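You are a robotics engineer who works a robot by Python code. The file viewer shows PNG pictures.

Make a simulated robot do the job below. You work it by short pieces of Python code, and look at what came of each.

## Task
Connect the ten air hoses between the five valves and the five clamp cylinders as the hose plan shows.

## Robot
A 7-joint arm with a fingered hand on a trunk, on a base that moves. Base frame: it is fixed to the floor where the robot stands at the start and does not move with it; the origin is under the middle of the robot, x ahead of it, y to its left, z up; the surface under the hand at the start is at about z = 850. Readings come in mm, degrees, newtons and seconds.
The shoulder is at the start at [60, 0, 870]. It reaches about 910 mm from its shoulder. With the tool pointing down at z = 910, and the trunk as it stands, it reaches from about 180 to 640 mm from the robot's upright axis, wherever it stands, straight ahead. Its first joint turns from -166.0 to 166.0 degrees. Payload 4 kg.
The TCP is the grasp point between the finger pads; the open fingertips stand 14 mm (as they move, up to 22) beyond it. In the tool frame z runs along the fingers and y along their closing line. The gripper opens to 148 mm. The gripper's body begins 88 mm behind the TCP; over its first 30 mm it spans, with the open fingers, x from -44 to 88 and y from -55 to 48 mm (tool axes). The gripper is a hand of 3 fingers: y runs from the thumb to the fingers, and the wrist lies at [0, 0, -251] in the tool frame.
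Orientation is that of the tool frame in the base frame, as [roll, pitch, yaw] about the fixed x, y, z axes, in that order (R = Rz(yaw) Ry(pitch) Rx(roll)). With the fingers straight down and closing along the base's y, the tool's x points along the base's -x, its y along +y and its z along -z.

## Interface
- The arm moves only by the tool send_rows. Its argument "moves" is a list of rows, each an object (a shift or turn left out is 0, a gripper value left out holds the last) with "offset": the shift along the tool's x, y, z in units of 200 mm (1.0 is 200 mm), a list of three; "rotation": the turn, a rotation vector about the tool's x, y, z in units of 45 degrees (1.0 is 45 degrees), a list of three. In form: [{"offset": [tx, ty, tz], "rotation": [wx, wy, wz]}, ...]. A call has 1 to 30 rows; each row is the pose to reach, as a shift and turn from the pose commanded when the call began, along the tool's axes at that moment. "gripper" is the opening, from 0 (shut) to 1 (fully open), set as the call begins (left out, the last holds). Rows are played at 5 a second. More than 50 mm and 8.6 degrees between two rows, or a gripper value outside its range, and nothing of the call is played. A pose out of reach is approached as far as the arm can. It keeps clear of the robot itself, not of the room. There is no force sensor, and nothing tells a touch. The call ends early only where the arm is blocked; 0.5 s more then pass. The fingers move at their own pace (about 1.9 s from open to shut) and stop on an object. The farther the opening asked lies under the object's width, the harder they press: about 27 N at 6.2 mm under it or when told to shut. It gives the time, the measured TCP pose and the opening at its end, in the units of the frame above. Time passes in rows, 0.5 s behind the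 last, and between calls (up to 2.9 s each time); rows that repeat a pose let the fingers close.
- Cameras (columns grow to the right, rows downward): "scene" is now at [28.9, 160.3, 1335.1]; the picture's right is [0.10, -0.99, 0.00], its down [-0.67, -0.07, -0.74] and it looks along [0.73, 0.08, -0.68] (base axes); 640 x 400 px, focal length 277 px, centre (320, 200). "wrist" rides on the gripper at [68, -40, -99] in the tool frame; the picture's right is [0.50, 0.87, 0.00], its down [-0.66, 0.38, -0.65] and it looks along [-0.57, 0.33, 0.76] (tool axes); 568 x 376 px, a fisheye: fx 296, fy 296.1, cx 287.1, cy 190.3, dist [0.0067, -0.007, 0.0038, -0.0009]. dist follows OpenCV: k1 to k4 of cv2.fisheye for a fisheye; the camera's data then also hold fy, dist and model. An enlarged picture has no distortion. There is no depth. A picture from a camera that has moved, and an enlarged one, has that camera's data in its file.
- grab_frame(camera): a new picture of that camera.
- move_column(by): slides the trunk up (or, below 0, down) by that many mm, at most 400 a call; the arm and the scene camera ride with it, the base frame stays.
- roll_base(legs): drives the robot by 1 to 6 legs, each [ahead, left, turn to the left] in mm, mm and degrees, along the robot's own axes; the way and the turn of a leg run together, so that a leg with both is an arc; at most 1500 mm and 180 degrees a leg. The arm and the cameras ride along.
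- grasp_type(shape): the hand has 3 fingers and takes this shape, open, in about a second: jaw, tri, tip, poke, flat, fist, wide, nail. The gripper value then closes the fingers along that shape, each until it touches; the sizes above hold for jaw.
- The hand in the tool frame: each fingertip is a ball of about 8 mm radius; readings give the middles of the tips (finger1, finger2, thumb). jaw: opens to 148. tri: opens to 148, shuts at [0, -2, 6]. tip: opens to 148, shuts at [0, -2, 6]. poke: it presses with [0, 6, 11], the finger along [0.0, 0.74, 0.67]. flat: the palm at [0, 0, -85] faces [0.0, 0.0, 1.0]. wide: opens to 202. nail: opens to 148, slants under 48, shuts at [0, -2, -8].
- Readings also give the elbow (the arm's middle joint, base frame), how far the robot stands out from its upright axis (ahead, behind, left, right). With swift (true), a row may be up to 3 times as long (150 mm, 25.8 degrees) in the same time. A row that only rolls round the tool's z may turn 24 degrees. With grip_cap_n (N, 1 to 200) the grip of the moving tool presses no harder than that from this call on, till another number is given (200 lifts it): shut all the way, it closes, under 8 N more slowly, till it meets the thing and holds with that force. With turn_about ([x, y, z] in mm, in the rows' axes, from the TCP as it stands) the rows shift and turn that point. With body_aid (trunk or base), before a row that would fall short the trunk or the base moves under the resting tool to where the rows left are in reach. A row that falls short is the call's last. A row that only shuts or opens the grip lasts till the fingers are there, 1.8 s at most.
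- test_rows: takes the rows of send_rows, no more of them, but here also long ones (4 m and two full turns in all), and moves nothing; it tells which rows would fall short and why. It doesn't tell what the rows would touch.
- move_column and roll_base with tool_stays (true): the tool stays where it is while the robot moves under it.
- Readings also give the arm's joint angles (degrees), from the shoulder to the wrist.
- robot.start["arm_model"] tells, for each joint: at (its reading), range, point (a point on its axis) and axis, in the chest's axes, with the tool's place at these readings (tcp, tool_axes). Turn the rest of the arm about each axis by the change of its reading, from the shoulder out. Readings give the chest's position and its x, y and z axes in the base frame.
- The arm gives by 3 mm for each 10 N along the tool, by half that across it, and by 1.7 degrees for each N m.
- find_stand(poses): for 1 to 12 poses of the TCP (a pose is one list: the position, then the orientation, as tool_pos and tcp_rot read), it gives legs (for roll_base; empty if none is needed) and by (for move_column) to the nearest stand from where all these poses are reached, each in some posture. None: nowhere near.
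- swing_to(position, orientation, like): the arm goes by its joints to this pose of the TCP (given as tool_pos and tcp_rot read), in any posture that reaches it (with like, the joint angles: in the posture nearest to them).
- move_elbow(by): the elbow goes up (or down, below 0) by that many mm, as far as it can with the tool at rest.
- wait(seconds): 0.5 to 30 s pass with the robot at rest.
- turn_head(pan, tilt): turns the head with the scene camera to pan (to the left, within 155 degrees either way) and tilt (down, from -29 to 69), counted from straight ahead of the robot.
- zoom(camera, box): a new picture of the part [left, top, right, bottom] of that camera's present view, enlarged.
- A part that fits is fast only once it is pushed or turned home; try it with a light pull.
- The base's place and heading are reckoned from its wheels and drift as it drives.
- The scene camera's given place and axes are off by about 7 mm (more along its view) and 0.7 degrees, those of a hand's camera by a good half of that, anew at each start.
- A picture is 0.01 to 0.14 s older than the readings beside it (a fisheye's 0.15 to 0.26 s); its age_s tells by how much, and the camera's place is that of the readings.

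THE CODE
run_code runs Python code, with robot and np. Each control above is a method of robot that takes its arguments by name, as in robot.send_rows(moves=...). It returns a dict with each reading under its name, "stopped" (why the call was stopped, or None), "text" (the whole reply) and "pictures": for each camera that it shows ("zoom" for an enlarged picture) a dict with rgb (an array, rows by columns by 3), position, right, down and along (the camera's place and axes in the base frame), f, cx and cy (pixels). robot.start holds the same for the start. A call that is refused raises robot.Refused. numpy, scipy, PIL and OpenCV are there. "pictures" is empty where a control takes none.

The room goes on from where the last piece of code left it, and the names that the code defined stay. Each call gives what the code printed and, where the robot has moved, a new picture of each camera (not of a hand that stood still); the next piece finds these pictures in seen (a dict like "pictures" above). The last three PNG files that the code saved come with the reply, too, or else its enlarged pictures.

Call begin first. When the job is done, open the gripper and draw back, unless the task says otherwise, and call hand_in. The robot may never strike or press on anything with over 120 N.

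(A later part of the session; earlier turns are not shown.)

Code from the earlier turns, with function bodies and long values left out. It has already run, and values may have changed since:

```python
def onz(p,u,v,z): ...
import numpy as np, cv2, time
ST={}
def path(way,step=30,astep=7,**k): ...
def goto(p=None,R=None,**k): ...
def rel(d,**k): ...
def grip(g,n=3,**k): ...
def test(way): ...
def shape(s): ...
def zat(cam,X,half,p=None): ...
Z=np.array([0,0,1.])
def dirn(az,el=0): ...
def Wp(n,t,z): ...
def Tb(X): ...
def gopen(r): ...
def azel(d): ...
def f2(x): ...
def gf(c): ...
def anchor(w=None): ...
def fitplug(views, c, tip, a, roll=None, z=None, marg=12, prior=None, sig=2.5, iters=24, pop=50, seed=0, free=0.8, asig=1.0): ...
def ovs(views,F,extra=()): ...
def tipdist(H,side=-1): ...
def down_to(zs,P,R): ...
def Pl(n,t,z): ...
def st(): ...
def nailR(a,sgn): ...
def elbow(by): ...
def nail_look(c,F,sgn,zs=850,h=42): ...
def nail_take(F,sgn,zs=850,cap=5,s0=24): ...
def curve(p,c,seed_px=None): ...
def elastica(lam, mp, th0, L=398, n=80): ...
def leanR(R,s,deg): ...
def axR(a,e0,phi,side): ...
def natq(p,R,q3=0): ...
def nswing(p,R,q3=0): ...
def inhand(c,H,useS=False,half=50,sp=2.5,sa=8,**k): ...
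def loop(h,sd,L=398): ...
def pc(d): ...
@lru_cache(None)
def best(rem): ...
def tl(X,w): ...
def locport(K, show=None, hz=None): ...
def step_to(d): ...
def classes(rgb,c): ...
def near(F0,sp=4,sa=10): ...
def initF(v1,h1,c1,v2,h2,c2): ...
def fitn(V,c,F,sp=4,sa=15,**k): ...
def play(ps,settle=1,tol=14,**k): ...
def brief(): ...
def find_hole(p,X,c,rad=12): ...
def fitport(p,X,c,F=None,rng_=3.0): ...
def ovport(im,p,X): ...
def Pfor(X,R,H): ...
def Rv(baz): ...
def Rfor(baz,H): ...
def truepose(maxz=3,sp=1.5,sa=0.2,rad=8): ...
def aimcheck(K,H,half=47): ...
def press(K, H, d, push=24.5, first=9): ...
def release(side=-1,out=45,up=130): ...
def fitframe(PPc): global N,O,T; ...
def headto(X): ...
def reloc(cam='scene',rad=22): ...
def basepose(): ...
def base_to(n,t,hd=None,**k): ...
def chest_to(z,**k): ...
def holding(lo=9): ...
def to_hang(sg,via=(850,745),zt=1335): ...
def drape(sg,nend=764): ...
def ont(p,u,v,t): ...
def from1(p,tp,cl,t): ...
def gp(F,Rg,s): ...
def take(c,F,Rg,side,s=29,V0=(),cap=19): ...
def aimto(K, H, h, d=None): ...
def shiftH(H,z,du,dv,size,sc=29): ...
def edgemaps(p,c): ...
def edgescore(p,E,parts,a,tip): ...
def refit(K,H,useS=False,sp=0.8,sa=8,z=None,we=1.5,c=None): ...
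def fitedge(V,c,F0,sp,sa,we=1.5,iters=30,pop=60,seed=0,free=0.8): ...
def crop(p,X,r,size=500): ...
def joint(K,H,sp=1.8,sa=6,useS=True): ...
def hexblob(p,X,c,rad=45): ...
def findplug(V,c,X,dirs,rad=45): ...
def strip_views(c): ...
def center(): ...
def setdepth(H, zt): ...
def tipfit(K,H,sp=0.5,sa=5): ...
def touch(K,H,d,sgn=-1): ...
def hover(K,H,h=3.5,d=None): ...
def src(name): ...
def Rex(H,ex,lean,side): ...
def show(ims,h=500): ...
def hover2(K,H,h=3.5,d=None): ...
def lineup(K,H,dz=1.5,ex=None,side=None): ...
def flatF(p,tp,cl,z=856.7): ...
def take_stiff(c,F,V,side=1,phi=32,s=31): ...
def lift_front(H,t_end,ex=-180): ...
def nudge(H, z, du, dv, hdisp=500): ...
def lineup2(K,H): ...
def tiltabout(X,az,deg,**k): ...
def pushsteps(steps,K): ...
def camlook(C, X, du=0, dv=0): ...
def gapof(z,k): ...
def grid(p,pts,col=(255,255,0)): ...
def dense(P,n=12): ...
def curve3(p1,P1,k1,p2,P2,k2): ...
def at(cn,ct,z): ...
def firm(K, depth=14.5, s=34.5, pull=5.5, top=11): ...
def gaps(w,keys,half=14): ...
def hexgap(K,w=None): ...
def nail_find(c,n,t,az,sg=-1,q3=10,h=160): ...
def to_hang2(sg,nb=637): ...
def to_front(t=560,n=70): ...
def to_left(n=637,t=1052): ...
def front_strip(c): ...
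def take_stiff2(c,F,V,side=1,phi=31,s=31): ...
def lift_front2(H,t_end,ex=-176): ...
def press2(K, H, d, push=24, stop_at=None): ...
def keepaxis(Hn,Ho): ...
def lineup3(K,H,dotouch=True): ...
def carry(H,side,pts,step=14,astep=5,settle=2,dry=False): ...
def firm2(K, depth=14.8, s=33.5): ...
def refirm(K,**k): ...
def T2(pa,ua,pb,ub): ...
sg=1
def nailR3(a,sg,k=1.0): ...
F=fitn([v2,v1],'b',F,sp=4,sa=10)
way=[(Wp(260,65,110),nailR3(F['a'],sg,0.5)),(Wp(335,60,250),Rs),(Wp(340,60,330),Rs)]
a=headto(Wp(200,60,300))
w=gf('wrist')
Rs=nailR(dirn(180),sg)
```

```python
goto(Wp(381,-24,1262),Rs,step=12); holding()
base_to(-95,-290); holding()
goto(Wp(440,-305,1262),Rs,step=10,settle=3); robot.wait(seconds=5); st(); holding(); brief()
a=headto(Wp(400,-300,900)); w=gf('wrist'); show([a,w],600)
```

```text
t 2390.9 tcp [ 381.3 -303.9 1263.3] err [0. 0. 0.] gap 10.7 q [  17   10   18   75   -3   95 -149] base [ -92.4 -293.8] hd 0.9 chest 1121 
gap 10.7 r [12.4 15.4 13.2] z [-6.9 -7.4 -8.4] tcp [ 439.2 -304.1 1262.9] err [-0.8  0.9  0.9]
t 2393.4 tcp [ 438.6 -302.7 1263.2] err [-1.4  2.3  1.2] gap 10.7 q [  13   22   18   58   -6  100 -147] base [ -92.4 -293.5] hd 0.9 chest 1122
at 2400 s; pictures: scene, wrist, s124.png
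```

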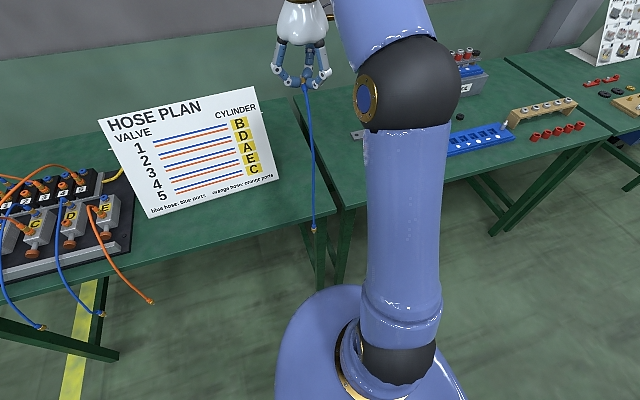

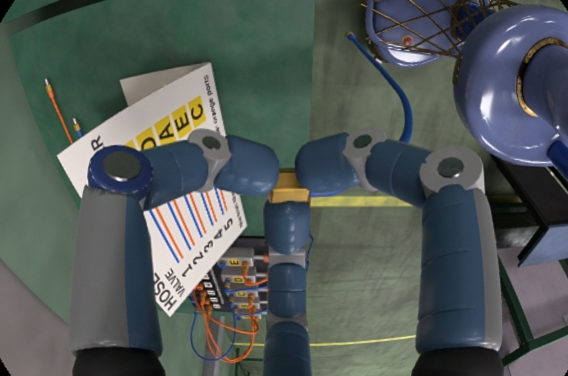

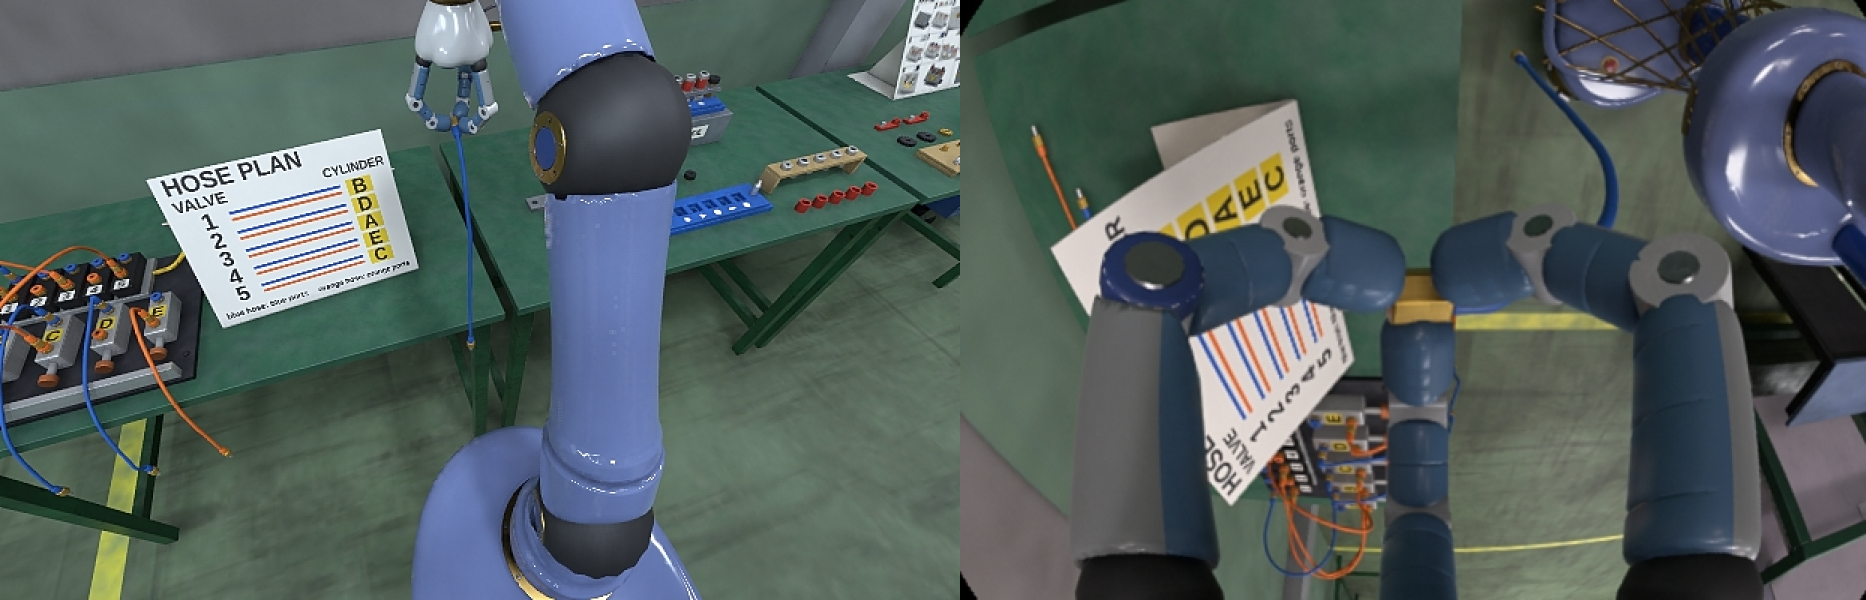

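```python
def arcpt(al,R_,t): return Wp(394+R_*np.cos(np.radians(al)),t,850+R_*np.sin(np.radians(al)))
tt=-305; nend=764; R0=nend-394
path([(Wp(450,tt,1190),Rs),(arcpt(68,R0-32,tt),Rs)],step=12,settle=2); holding()
base_to(10,-293,tool_stays=True); holding()
path([(arcpt(52,R0-26,tt),Rs)],step=12,settle=2); holding()
base_to(72,-293,tool_stays=True); holding()
way=[(arcpt(35,R0-20,tt),Rs),(arcpt(20,R0-14,tt),Rs),(arcpt(8,R0-8,tt),Rs),(Wp(nend,tt,870),Rs)]
print(test(way+[(Wp(nend,tt,853),Rs)]))
a=headto(Wp(480,-300,850)); w=gf('wrist'); show([a,w],600)
```

```text
t 2406.9 tcp [ 521.2 -302.7 1163. ] err [0. 0. 0.] gap 10.7 q [  17   16   18   86   -5   80 -148] base [  15.  -292.1] hd 1.0 chest 1122 
t 2410.9 tcp [ 608.2 -304.8 1121.6] err [0. 0. 0.] gap 10.7 q [  16   21   18   85   -7   74 -147] base [  72.4 -296.1] hd 1.1 chest 1122 
every row is in reach
fingertips at the last pose, as now bent (base frame): [[795.0, -109.0, 859.0], [799.0, -85.0, 860.0], [816.0, -103.0, 861.0]]
at 2412 s; pictures: scene, wrist, s125.png
```

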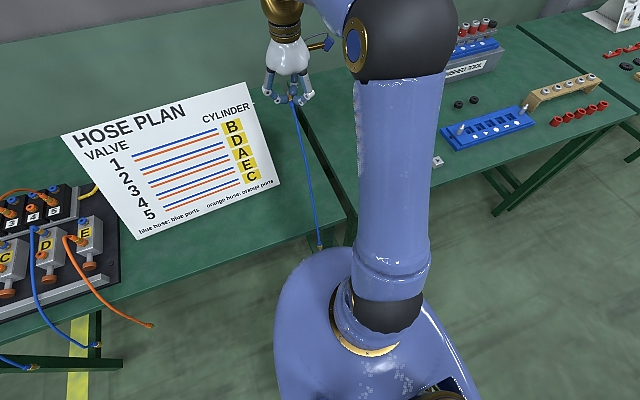

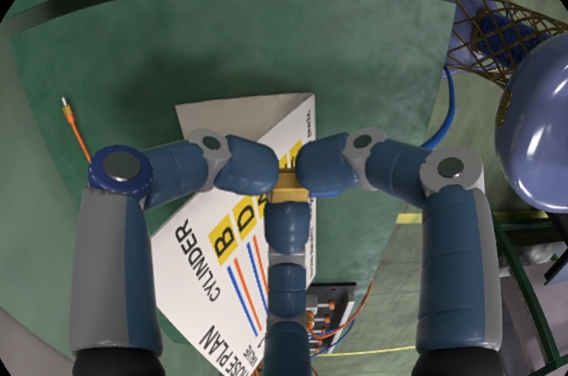

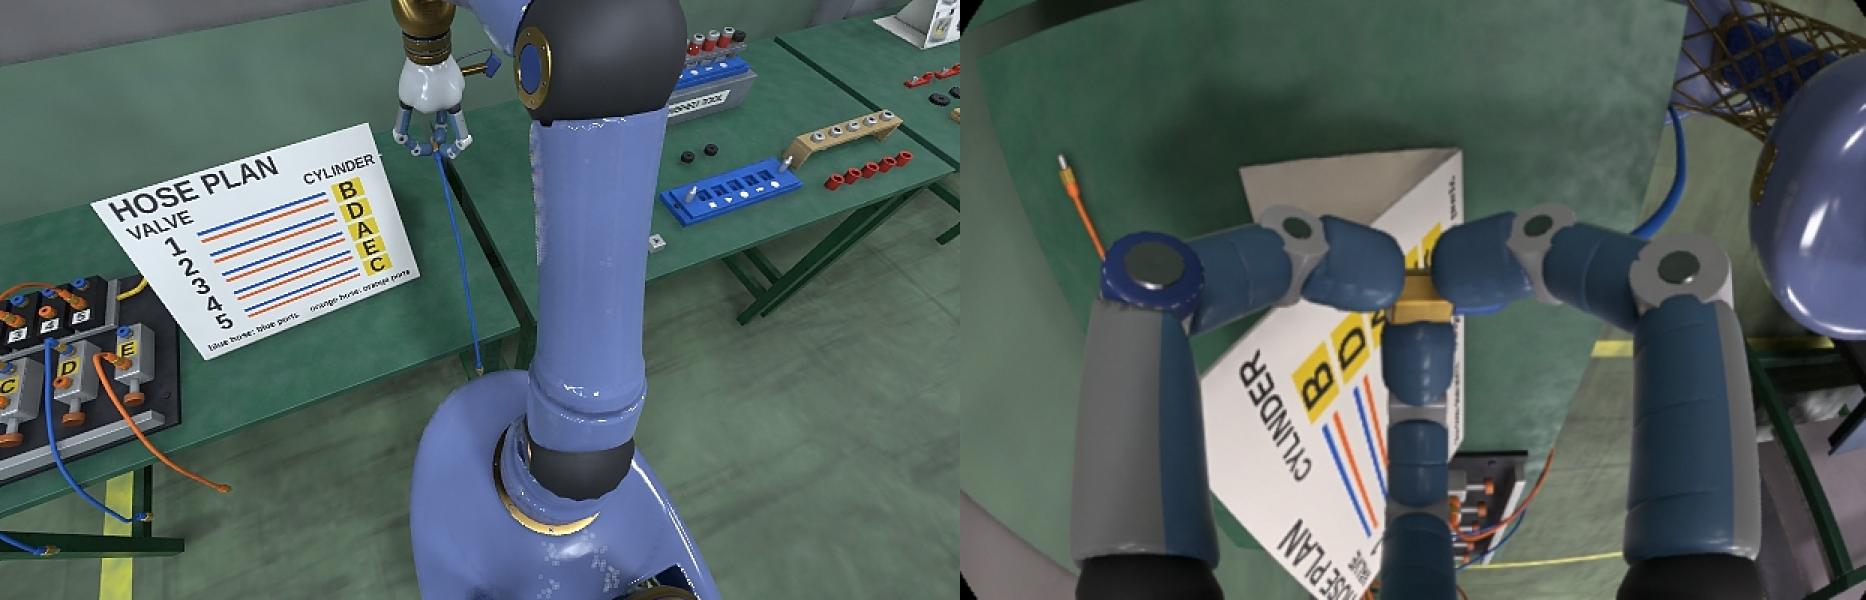

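```python
path(way,step=14,settle=2); holding(); anchor()
goto(Wp(nend,tt,853),step=6); grip(gopen(23),5); rel([0,0,60],step=15)
w=gf('wrist'); a=headto(Wp(480,-300,850)); show([a,w],600)
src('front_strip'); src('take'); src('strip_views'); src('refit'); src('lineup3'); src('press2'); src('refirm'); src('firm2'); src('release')
```

```text
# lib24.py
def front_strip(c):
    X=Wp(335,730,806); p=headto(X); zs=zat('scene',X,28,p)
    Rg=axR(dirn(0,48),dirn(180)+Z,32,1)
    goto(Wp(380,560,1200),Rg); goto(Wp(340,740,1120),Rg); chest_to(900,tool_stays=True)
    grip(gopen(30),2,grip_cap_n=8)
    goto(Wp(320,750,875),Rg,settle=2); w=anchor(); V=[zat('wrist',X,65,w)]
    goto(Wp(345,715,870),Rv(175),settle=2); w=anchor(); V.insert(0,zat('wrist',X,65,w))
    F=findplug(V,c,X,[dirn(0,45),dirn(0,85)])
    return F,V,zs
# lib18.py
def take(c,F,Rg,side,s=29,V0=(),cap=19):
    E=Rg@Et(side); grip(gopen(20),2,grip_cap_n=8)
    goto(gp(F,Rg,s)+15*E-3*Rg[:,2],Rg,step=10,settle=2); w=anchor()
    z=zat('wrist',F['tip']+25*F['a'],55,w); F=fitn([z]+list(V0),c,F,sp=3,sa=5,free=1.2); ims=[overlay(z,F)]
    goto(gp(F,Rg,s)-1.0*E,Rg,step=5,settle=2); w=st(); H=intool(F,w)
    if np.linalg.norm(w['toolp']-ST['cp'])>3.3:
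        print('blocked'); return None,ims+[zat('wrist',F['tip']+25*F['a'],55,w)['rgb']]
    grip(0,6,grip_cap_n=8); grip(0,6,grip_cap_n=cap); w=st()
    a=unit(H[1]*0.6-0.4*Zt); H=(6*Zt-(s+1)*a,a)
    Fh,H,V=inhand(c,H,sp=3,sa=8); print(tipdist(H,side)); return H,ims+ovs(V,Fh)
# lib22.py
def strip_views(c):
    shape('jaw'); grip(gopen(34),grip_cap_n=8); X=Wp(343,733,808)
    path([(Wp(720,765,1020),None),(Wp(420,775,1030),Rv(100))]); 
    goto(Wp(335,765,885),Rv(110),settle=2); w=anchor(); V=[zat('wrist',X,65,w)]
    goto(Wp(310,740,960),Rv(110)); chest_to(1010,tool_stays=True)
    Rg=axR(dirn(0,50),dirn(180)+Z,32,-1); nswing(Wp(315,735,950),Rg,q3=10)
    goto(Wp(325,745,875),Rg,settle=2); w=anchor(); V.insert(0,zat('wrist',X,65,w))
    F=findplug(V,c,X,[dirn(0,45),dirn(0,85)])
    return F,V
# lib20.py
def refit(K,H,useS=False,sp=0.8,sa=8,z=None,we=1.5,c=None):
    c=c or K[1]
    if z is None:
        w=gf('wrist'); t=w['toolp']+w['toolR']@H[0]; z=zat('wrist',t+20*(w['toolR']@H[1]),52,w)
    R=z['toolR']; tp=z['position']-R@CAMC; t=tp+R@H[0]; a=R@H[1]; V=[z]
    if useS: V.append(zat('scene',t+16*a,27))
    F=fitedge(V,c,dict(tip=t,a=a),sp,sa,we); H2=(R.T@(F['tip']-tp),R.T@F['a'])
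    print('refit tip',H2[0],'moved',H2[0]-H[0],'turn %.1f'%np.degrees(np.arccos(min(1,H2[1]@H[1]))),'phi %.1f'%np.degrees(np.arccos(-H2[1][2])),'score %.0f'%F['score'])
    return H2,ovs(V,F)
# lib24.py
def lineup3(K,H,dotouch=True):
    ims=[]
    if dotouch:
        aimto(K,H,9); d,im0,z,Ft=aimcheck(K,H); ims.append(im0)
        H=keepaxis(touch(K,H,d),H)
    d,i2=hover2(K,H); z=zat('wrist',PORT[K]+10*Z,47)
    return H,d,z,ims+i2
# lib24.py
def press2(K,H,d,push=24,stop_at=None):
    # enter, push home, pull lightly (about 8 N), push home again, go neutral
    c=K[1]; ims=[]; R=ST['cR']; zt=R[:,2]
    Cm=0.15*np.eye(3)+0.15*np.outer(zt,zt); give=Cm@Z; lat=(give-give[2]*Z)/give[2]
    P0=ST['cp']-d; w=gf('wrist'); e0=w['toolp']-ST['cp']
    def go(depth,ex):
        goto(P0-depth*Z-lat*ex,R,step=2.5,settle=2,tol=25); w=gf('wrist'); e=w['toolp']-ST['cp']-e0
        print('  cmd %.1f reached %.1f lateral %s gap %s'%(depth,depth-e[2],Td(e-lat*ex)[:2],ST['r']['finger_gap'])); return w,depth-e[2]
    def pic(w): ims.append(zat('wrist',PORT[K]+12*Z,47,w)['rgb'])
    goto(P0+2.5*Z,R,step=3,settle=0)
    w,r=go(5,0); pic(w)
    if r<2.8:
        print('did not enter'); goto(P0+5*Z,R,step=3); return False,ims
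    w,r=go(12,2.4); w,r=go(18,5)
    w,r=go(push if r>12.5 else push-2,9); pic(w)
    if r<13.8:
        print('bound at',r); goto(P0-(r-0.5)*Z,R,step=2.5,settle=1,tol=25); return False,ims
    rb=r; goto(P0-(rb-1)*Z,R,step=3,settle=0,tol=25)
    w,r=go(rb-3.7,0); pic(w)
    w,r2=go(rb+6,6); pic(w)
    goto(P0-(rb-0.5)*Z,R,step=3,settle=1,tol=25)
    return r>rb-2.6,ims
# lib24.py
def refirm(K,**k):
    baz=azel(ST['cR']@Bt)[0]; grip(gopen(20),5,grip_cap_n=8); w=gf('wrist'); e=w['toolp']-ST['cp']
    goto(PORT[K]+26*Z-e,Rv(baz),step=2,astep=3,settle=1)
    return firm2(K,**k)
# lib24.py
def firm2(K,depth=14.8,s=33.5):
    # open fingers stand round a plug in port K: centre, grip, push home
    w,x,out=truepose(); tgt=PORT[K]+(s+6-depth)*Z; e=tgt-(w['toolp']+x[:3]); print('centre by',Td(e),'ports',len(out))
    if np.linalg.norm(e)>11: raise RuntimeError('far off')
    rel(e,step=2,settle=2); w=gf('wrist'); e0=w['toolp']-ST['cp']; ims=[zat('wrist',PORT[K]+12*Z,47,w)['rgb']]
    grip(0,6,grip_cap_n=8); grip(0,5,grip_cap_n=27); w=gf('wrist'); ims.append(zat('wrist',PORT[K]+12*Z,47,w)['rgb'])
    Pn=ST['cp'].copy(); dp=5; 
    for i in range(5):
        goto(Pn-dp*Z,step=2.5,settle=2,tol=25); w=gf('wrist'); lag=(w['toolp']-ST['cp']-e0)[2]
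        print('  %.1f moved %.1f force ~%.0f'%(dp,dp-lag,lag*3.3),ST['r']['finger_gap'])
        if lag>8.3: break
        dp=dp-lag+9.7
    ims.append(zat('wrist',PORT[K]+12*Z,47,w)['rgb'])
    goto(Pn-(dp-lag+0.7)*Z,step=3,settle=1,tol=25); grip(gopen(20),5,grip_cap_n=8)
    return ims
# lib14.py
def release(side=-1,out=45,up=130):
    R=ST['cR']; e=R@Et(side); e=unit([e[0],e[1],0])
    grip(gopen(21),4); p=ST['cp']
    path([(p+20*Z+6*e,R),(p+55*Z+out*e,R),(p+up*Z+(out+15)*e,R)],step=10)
at 2423 s; pictures: scene, wrist, s126.png
```

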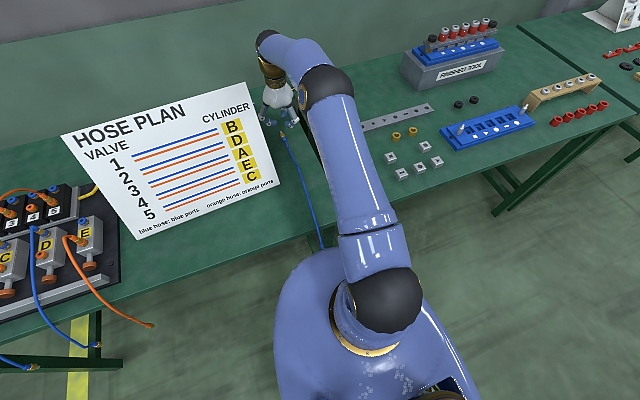

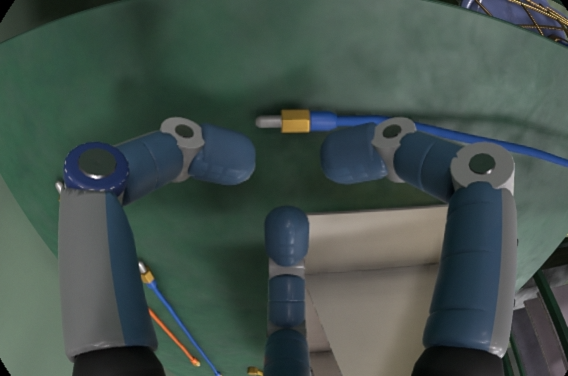

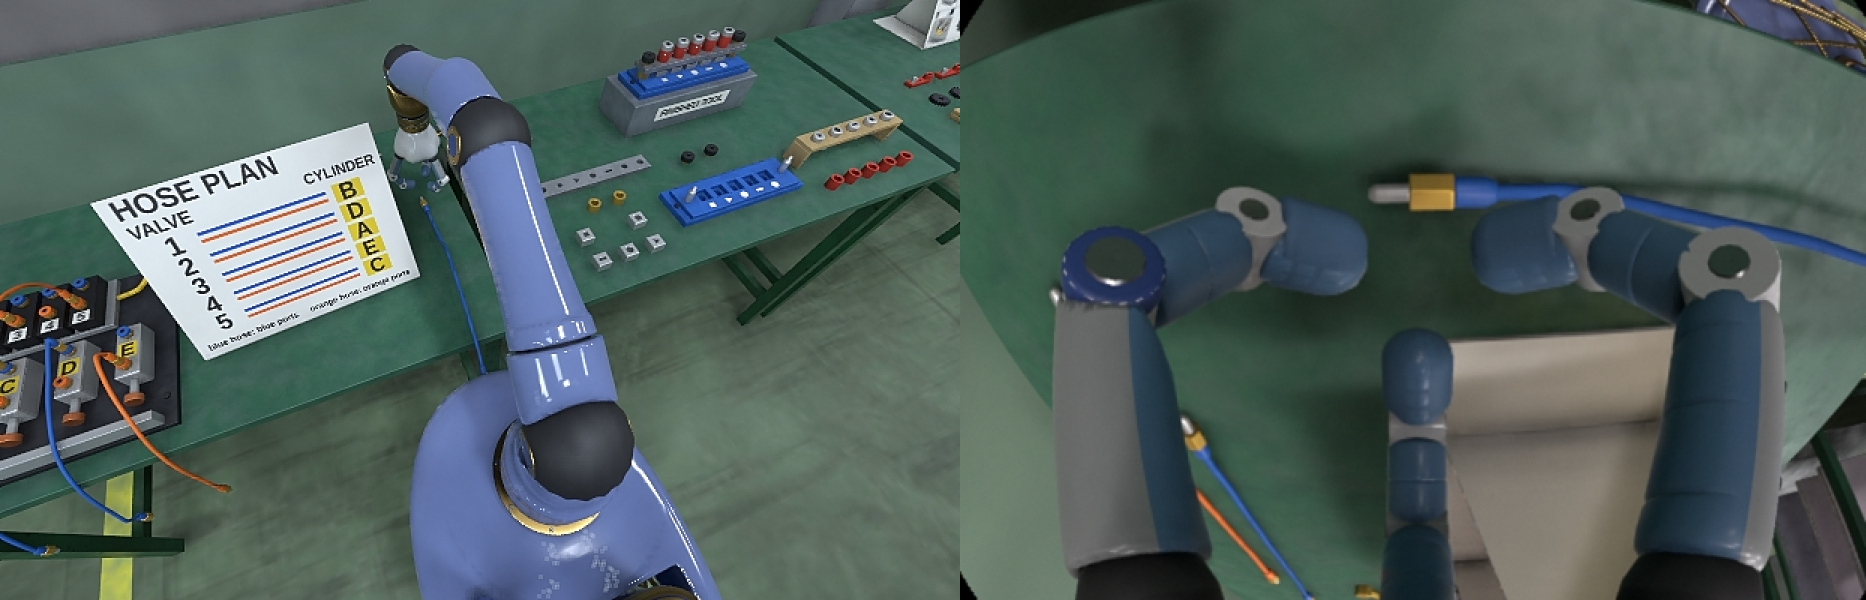

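```python
goto(Wp(740,-315,1080),Rs,step=20,settle=2); w=gf('wrist'); wB=w
show([w],750)
```

```text
at 2426 s; pictures: scene, wrist, s127.png
```

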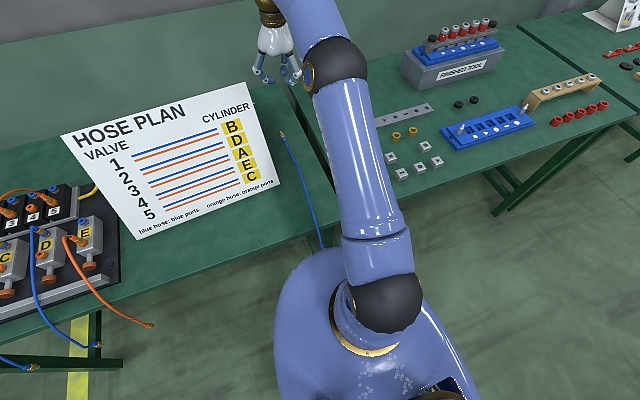

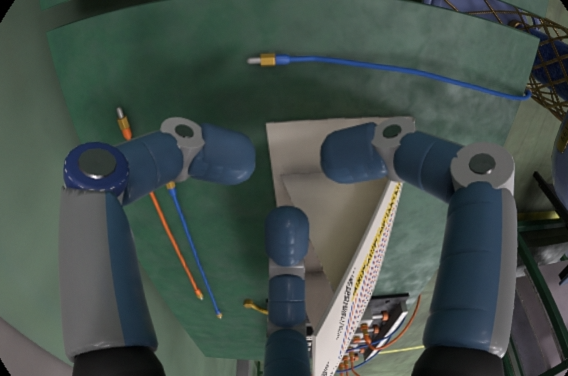

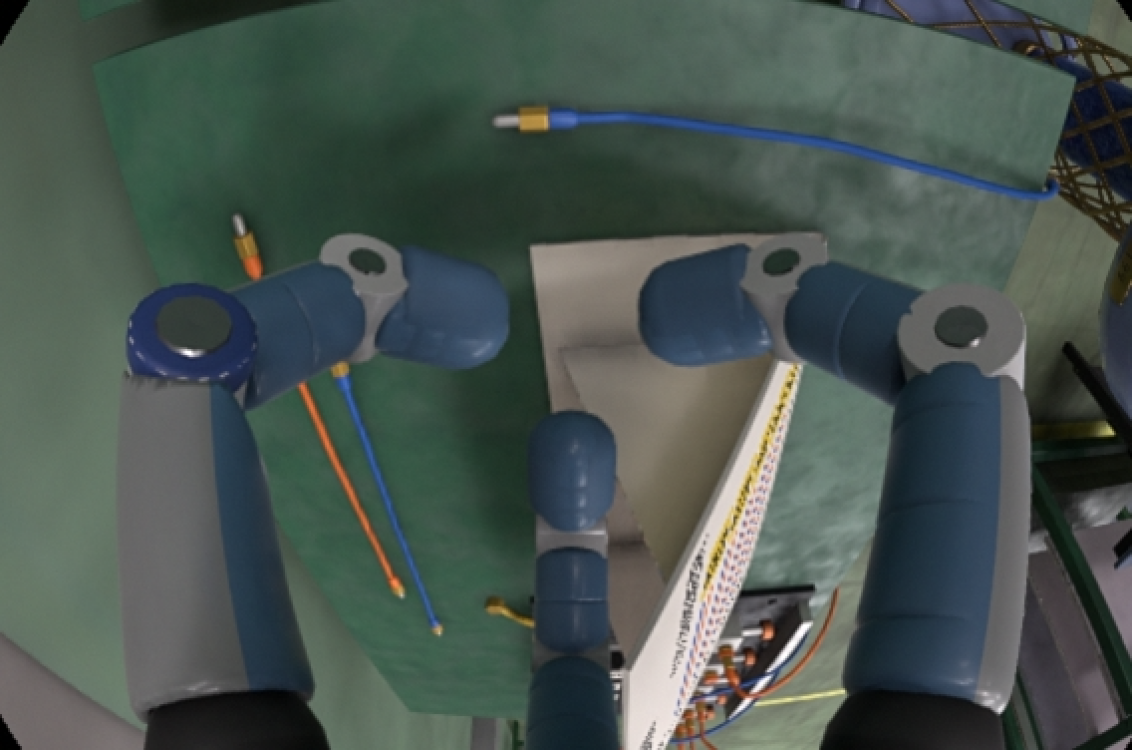

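```python
k=376/750
for nm,uv in [('o right tip',(238,216)),('o boot',(254,278)),('b hex',(340,368)),('o left',(401,596)),('b left',(439,634)),('table back right',(95,65)),('front right',(1076,77)),('card back corner',(531,245)),('card front corner',(825,234))]:
    print(nm,Tb(onz(wB,uv[0]*k,uv[1]*k,856 if nm[0] in 'ob' else 850)))
goto(Wp(640,-310,1200),Rs,step=25)
base_to(-90,-293); brief()
a=headto(Wp(380,-290,780)); z=zat('scene',Wp(380,-275,780),50,a); show([a,z],600)
```

```text
o right tip [ 956.4 -251.5  856. ]
o boot [ 958.8 -203.2  856. ]
b hex [ 912.1 -121.1  856. ]
o left [941.5 234.4 856. ]
b left [914.3 342.  856. ]
table back right [1047.1 -374.9  850. ]
front right [ 397.4 -375.9  850. ]
card back corner [ 764.3 -215.9  850. ]
card front corner [ 573.1 -230.   850. ]
t 2429.2 tcp [ 478.9 -306.5 1201.2] err [0. 0. 0.] gap 29.7 q [  15   28   20   60   -9   93 -146] base [ -90.5 -289.9] hd 1.2 chest 1122 
t 2429.2 tcp [ 478.9 -306.5 1201.2] err [0. 0. 0.] gap 29.7 q [  15   28   20   60   -9   93 -146] base [ -90.5 -289.9] hd 1.2 chest 1122
at 2430 s; pictures: scene, wrist, s128.png
```

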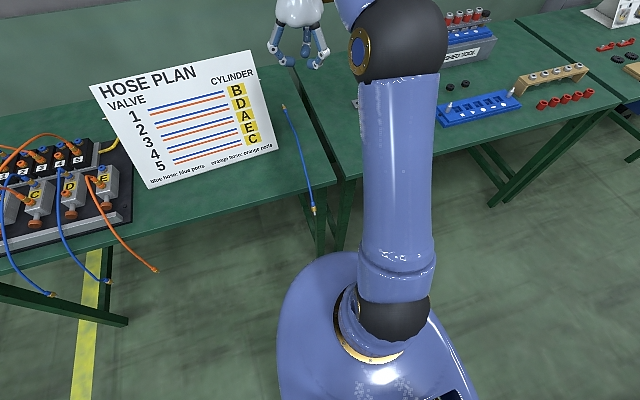

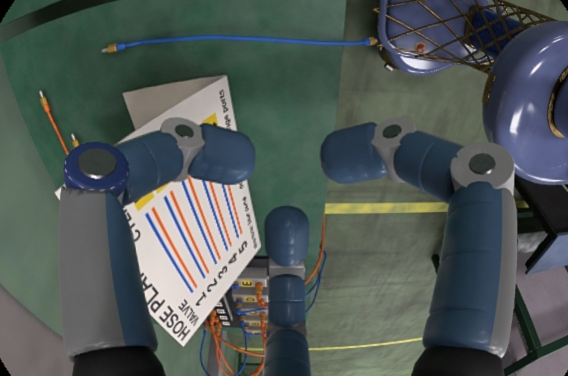

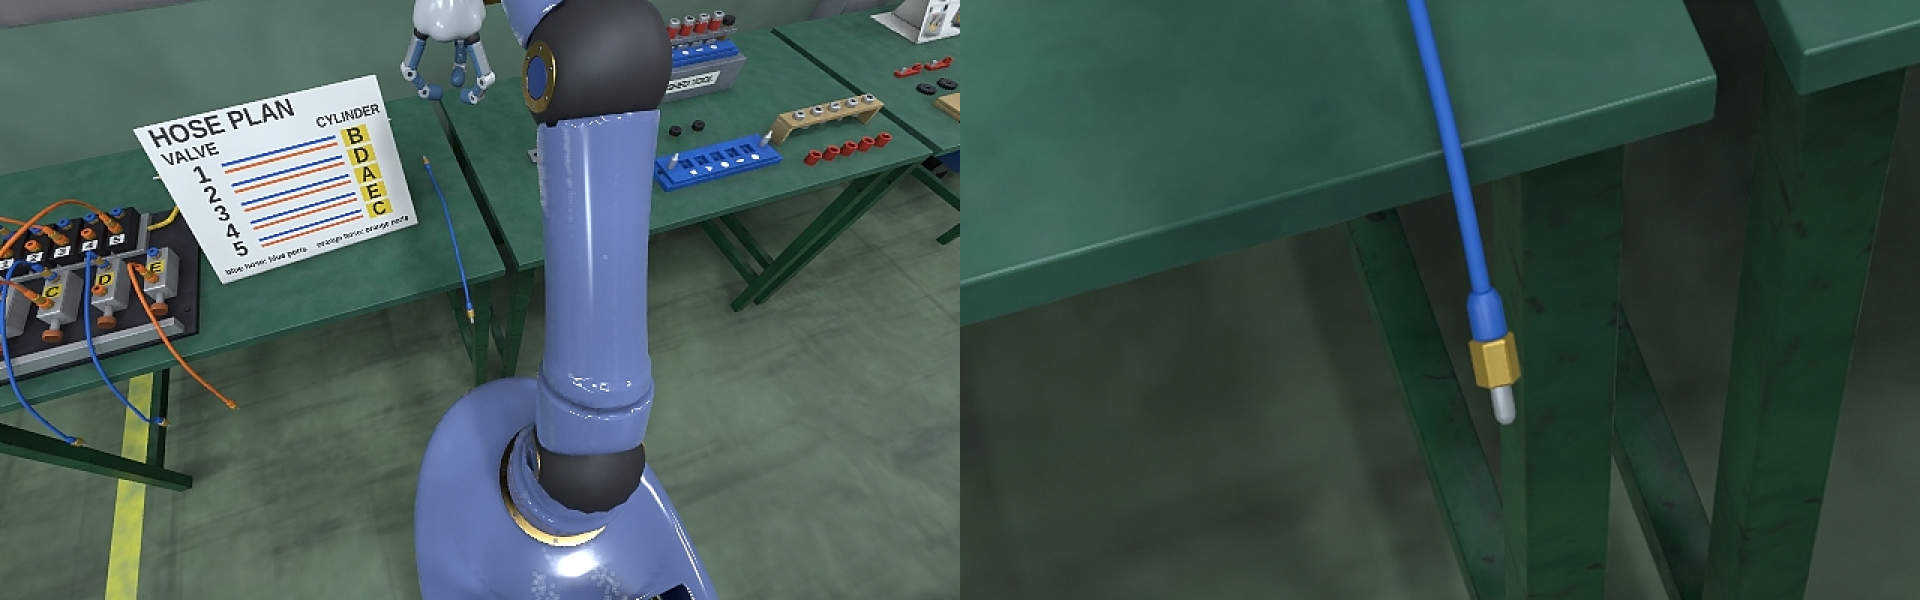

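```python
X=Wp(340,-288,803)
shape('jaw'); grip(gopen(30),2,grip_cap_n=8)
Rg=axR(Z,dirn(180),12,1)
path([(Wp(380,-295,1130),Rv(200)),(Wp(330,-280,1100),Rg)],step=25); chest_to(920,tool_stays=True)
goto(Wp(320,-268,880),Rg,settle=2); w=anchor(); V=[zat('wrist',X,65,w)]
goto(Wp(345,-303,875),Rv(175),settle=2); w=anchor(); V.insert(0,zat('wrist',X,65,w))
F=findplug(V,'b',X,[dirn(0,45),dirn(0,85)]); brief()
show(ovs(V,F)+[w],550)
```

```text
hex at [ 337.8 -279.8  803.4] [0.06, 0.06]
tip [ 324.  -278.9  788.1] hosedir az,el [-3.7 48.7] score 1065
t 2447.7 tcp [ 343.5 -306.6  872.9] err [-0.4  0.1 -0.4] gap 44.8 q [ 10   6   6 113  -1  61 -57] base [ -84.9 -292.4] hd 1.0 chest 920
at 2448 s; pictures: scene, wrist, s129.png
```

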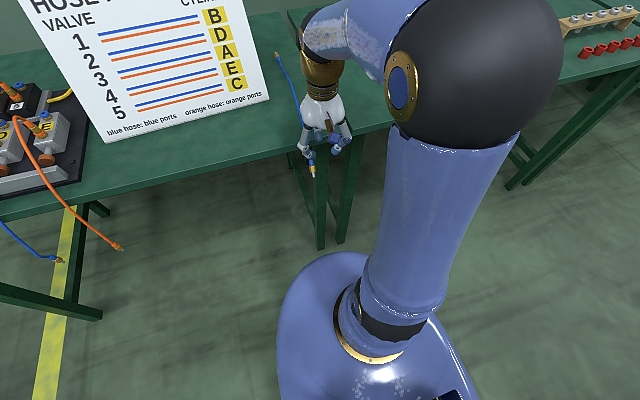

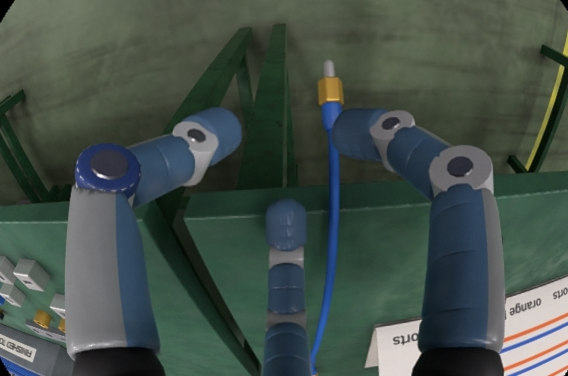

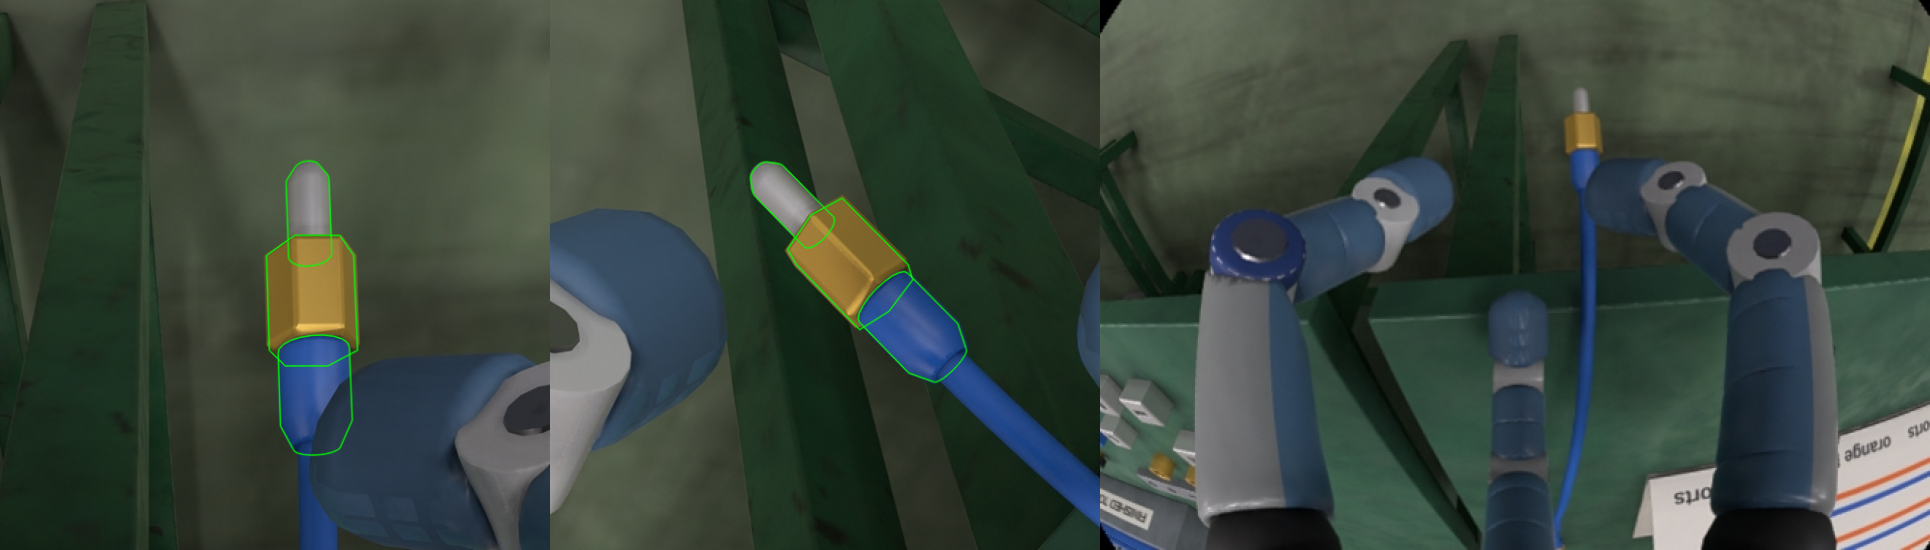

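```python
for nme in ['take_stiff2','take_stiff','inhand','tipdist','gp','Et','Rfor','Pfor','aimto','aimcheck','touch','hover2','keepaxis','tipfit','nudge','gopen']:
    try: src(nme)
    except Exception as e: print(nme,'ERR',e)
C=Wp(345,-170,860)
p,R=camlook(C,Wp(350,-280,815),0,25); print(Tb(p),azel(R[:,2]))
```

```text
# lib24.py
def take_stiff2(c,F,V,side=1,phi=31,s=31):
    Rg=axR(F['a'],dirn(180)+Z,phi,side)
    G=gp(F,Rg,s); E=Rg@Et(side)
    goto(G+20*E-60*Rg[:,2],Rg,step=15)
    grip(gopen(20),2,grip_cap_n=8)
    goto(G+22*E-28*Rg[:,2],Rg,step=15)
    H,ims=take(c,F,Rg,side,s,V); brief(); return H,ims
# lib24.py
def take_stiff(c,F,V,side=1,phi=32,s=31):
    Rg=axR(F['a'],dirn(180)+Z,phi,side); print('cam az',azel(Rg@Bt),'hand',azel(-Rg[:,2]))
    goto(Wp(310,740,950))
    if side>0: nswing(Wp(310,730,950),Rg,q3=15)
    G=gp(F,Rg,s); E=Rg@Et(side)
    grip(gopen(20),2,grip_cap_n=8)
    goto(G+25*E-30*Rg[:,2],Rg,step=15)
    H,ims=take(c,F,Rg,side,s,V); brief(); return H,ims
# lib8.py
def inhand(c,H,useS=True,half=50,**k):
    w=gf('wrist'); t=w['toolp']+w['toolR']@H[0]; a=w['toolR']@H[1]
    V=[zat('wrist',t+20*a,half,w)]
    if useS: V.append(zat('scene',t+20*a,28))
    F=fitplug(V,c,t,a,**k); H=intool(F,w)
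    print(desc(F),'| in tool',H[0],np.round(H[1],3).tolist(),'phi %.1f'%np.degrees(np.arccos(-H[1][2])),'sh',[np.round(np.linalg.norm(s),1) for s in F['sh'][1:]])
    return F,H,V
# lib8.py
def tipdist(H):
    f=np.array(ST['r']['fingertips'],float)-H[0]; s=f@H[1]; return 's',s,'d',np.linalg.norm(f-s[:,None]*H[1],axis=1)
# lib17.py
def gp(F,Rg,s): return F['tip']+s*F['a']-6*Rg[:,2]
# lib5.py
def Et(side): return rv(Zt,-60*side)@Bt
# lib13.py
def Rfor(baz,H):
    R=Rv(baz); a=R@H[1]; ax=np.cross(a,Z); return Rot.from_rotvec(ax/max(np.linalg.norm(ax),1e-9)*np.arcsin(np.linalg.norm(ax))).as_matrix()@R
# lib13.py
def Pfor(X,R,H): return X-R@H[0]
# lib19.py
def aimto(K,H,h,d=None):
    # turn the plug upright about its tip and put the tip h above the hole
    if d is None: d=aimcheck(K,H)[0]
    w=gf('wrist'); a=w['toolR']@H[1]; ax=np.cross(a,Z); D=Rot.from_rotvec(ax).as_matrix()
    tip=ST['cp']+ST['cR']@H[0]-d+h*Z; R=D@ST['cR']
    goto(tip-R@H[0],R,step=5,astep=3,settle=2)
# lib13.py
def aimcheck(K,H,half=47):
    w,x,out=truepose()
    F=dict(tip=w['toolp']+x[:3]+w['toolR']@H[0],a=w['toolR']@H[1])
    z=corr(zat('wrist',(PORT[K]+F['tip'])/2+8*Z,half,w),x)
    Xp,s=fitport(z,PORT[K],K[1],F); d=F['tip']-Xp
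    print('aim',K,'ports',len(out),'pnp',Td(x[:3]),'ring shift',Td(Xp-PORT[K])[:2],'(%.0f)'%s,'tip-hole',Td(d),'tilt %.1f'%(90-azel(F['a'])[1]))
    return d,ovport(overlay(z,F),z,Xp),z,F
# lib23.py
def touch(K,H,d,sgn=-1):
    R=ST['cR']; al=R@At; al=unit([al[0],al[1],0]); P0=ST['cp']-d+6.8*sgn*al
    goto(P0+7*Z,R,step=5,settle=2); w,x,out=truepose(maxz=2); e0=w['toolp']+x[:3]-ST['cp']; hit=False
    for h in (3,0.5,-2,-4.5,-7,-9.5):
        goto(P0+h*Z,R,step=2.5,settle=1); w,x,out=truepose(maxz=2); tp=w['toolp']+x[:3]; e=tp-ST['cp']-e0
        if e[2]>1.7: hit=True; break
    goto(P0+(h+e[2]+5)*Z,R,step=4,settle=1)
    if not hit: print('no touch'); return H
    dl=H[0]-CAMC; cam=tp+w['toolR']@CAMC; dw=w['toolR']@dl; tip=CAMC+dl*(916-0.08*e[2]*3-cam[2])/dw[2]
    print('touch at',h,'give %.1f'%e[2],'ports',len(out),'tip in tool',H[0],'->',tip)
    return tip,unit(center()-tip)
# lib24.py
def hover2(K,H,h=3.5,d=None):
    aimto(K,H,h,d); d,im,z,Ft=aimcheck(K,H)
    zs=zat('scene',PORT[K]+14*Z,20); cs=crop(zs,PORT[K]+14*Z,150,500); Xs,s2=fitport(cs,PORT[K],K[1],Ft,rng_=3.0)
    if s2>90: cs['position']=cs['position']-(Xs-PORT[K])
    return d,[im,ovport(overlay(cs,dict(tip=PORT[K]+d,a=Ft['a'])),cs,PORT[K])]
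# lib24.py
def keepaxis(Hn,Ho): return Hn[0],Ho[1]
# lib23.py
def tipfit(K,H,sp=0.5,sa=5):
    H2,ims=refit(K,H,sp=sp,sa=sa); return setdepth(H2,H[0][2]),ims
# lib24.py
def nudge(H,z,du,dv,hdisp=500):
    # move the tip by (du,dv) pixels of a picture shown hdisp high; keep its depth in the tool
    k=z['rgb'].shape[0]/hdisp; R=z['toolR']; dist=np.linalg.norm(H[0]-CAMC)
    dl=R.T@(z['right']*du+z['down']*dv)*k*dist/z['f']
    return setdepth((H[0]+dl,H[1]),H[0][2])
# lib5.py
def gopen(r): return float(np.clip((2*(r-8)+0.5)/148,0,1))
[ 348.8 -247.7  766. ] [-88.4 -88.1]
at 2448 s; pictures: none, as the robot has not moved
```

```python
goto(Wp(315,-285,900),Rv(150),step=15)
H,ims=take_stiff2('b',F,V,side=1,phi=30,s=29)
show(ims,500)
```

```text
tip [ 323.  -278.6  788.7] hosedir az,el [-3.7 48.3] score 1451
gap 24.6 r [20.2 19.1 19.7] z [6.  6.  6.1] tcp [ 344.9 -281.5  815.7] err [ 0.5 -1.4 -0.3]
gap 10.8 r [11.9 10.5 12.1] z [4.9 5.3 4.3] tcp [ 344.9 -281.4  815.6] err [ 0.5 -1.4 -0.4]
tip [ 328.  -279.9  785.1] hosedir az,el [-3.4 57.8] score 260 | in tool [  0.  -10.7  33.2] [0.011, 0.357, -0.934] phi 20.9
s [32.6 31.9 26.5] up [-5.6 -5.7 11.6] lat [ 9.7 -8.9 -0.4] d [11.3 10.6 11.6]
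t 2458.7 tcp [ 344.4 -281.4  815.6] err [ 0.  -1.3 -0.4] gap 10.8 q [  6  18   5 109   1  64   2] base [ -84.9 -292.4] hd 1.0 chest 920
at 2459 s; pictures: scene, wrist, s130.png
```

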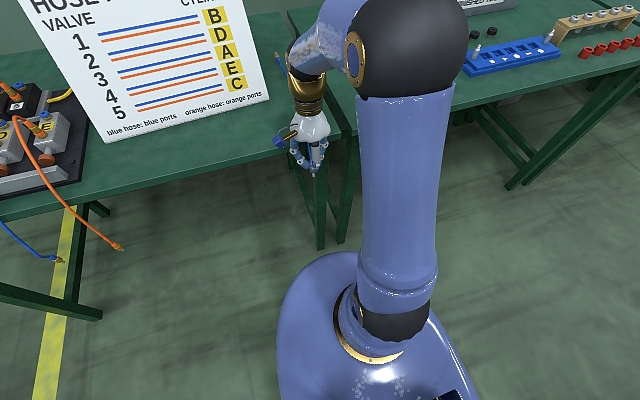

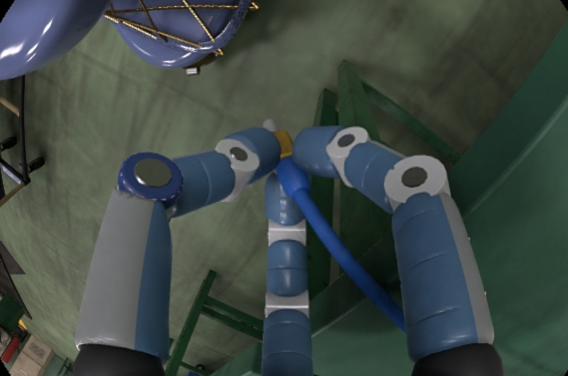

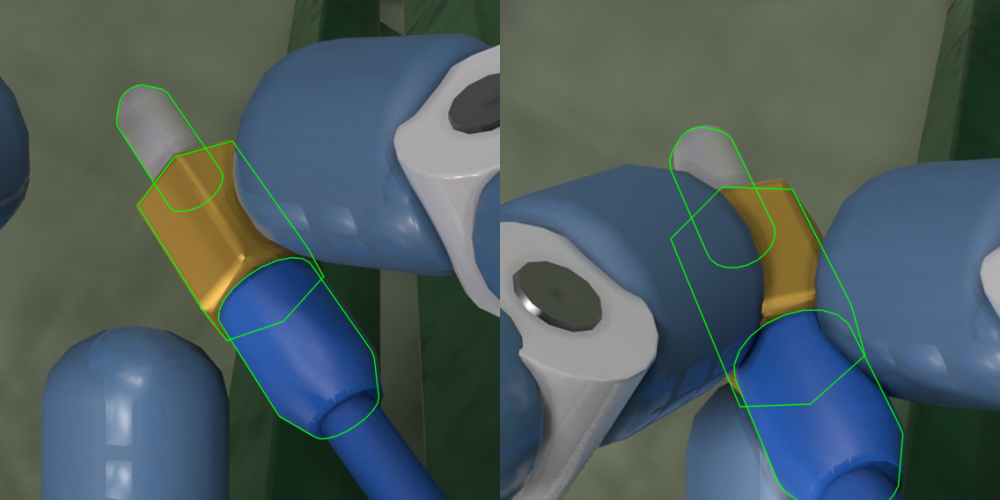

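```python
chest_to(1080,tool_stays=True); holding(5); brief()
base_to(-20,0,tool_stays=True); holding(5)
base_to(50,200,tool_stays=True); holding(5)
p=reloc(); brief()
Fh,H2,V2=inhand('b',H,useS=False,sp=3,sa=8); print(tipdist(H2,1))
show(ovs(V2,Fh)+[gf('wrist')],500)
```

```text
t 2461.8 tcp [ 346.  -281.3  814.3] err [0. 0. 0.] gap 10.7 q [  6  37   6 114  -2  40   3] base [ -84.9 -292.4] hd 1.0 chest 1078 
t 2468.3 tcp [ 344.8 -276.2  815.5] err [0. 0. 0.] gap 10.0 q [ 40  41  -1 104  -7  44 -32] base [-22.6  10.2] hd 1.2 chest 1078 
t 2472.8 tcp [ 345.5 -275.8  814.6] err [0. 0. 0.] gap 10.0 q [ 59  54  -2  77  -8  56 -53] base [ 53.2 195.9] hd 0.8 chest 1079 
frame from 7 shift [0.9 2.3] turn -0.24 res 0.45
t 2472.8 tcp [ 347.8 -279.3  814.6] err [0. 0. 0.] gap 10.0 q [ 59  54  -2  77  -8  56 -53] base [ 53.4 191.1] hd 1.1 chest 1079 
tip [ 332.9 -277.9  784.2] hosedir az,el [-4.4 59.5] score 257 | in tool [ 0.5 -9.7 33.2] [0.004, 0.329, -0.944] phi 19.2
s [31.9 31.4 25.9] up [-5.7 -5.7  9.5] lat [ 9.5 -9.2 -0.8] d [11.1 10.8  9.6]
at 2474 s; pictures: scene, wrist, s131.png
```

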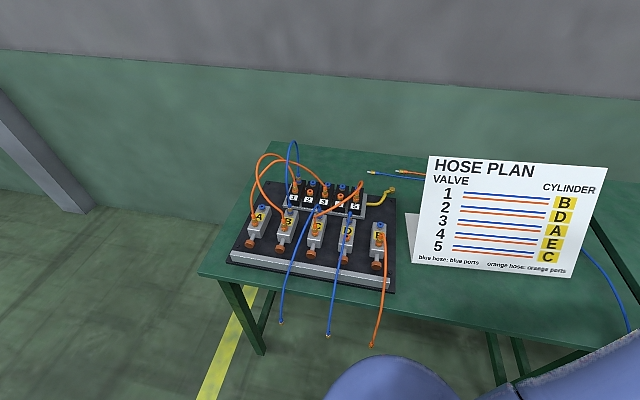

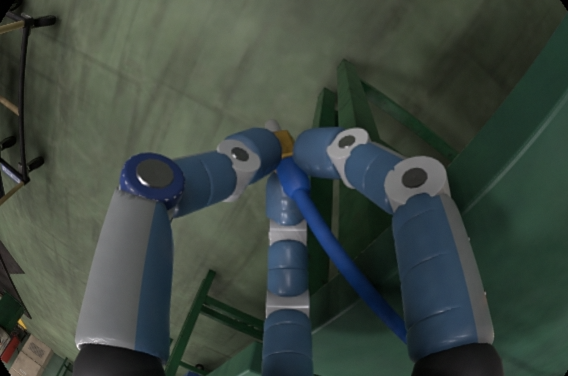

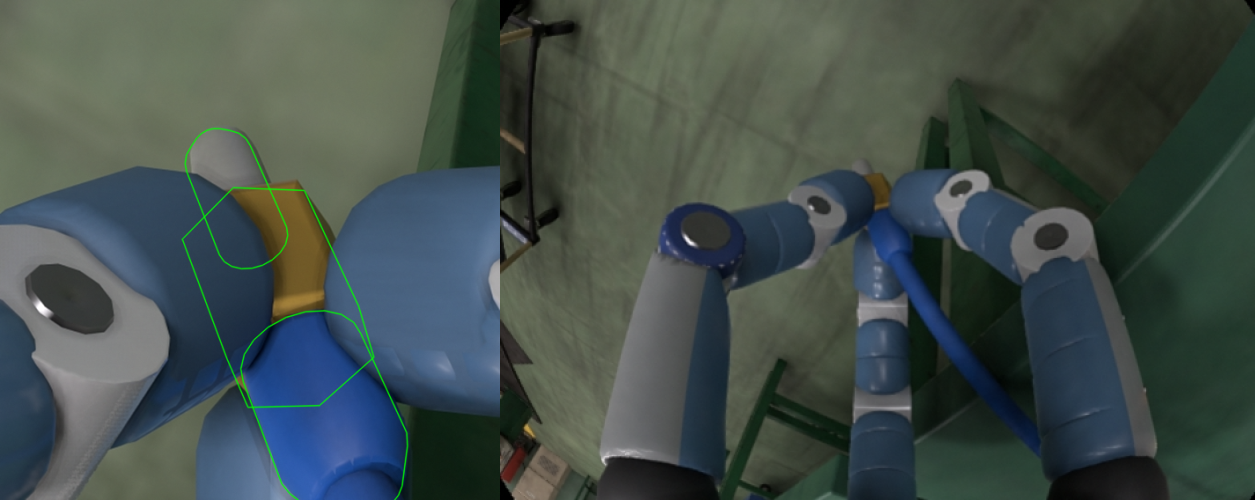

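```python
H=H2
pts1=[(335,-282,900,0,38),(390,-285,1040,-10,42),(420,-265,1110,-40,42),(435,-150,1115,-70,42),(445,0,1100,-90,40)]
pts2=[(460,150,1090,-100,35),(540,275,1060,-125,20),(600,292,1010,-145,5)]
carry(H,1,pts1+pts2,dry=True)
carry(H,1,pts1[:3],step=14,astep=4)
a=headto(Wp(480,-200,950)); show([a,gf('wrist')],600)
```

```text
would fall short: row 2, 3, 4, 5 (row 2: joint 6 at its end (1 is at the shoulder); short by 13.0 mm and 1.0 degrees; another posture of the arm reaches the last pose; with body_aid the robot looks for a place from which the rows are in reach)
fingertips at the last pose, as now bent (base frame): [[492.0, 422.0, 1041.0], [477.0, 435.0, 1041.0], [495.0, 441.0, 1037.0]]
STOPPED None want [ 436.3 -279.5 1136.8] at [ 403.7 -288.1 1054.3] ['out of reach, approached as far as the arm can: row 20 (row 20: joint 6 at its end (1 is at the shoulder); short by 14.0 mm and 1.0 degrees)'] [ 52.5  63.8  -6.8  16.5 -10.6 115.3 -48.9]
Traceback (most recent call last):
  File "code253", line 5, in <module>
    carry(H,1,pts1[:3],step=14,astep=4)
    ~~~~~^^^^^^^^^^^^^^^^^^^^^^^^^^^^^^
RuntimeError: stopped
at 2479 s; pictures: scene, wrist
```

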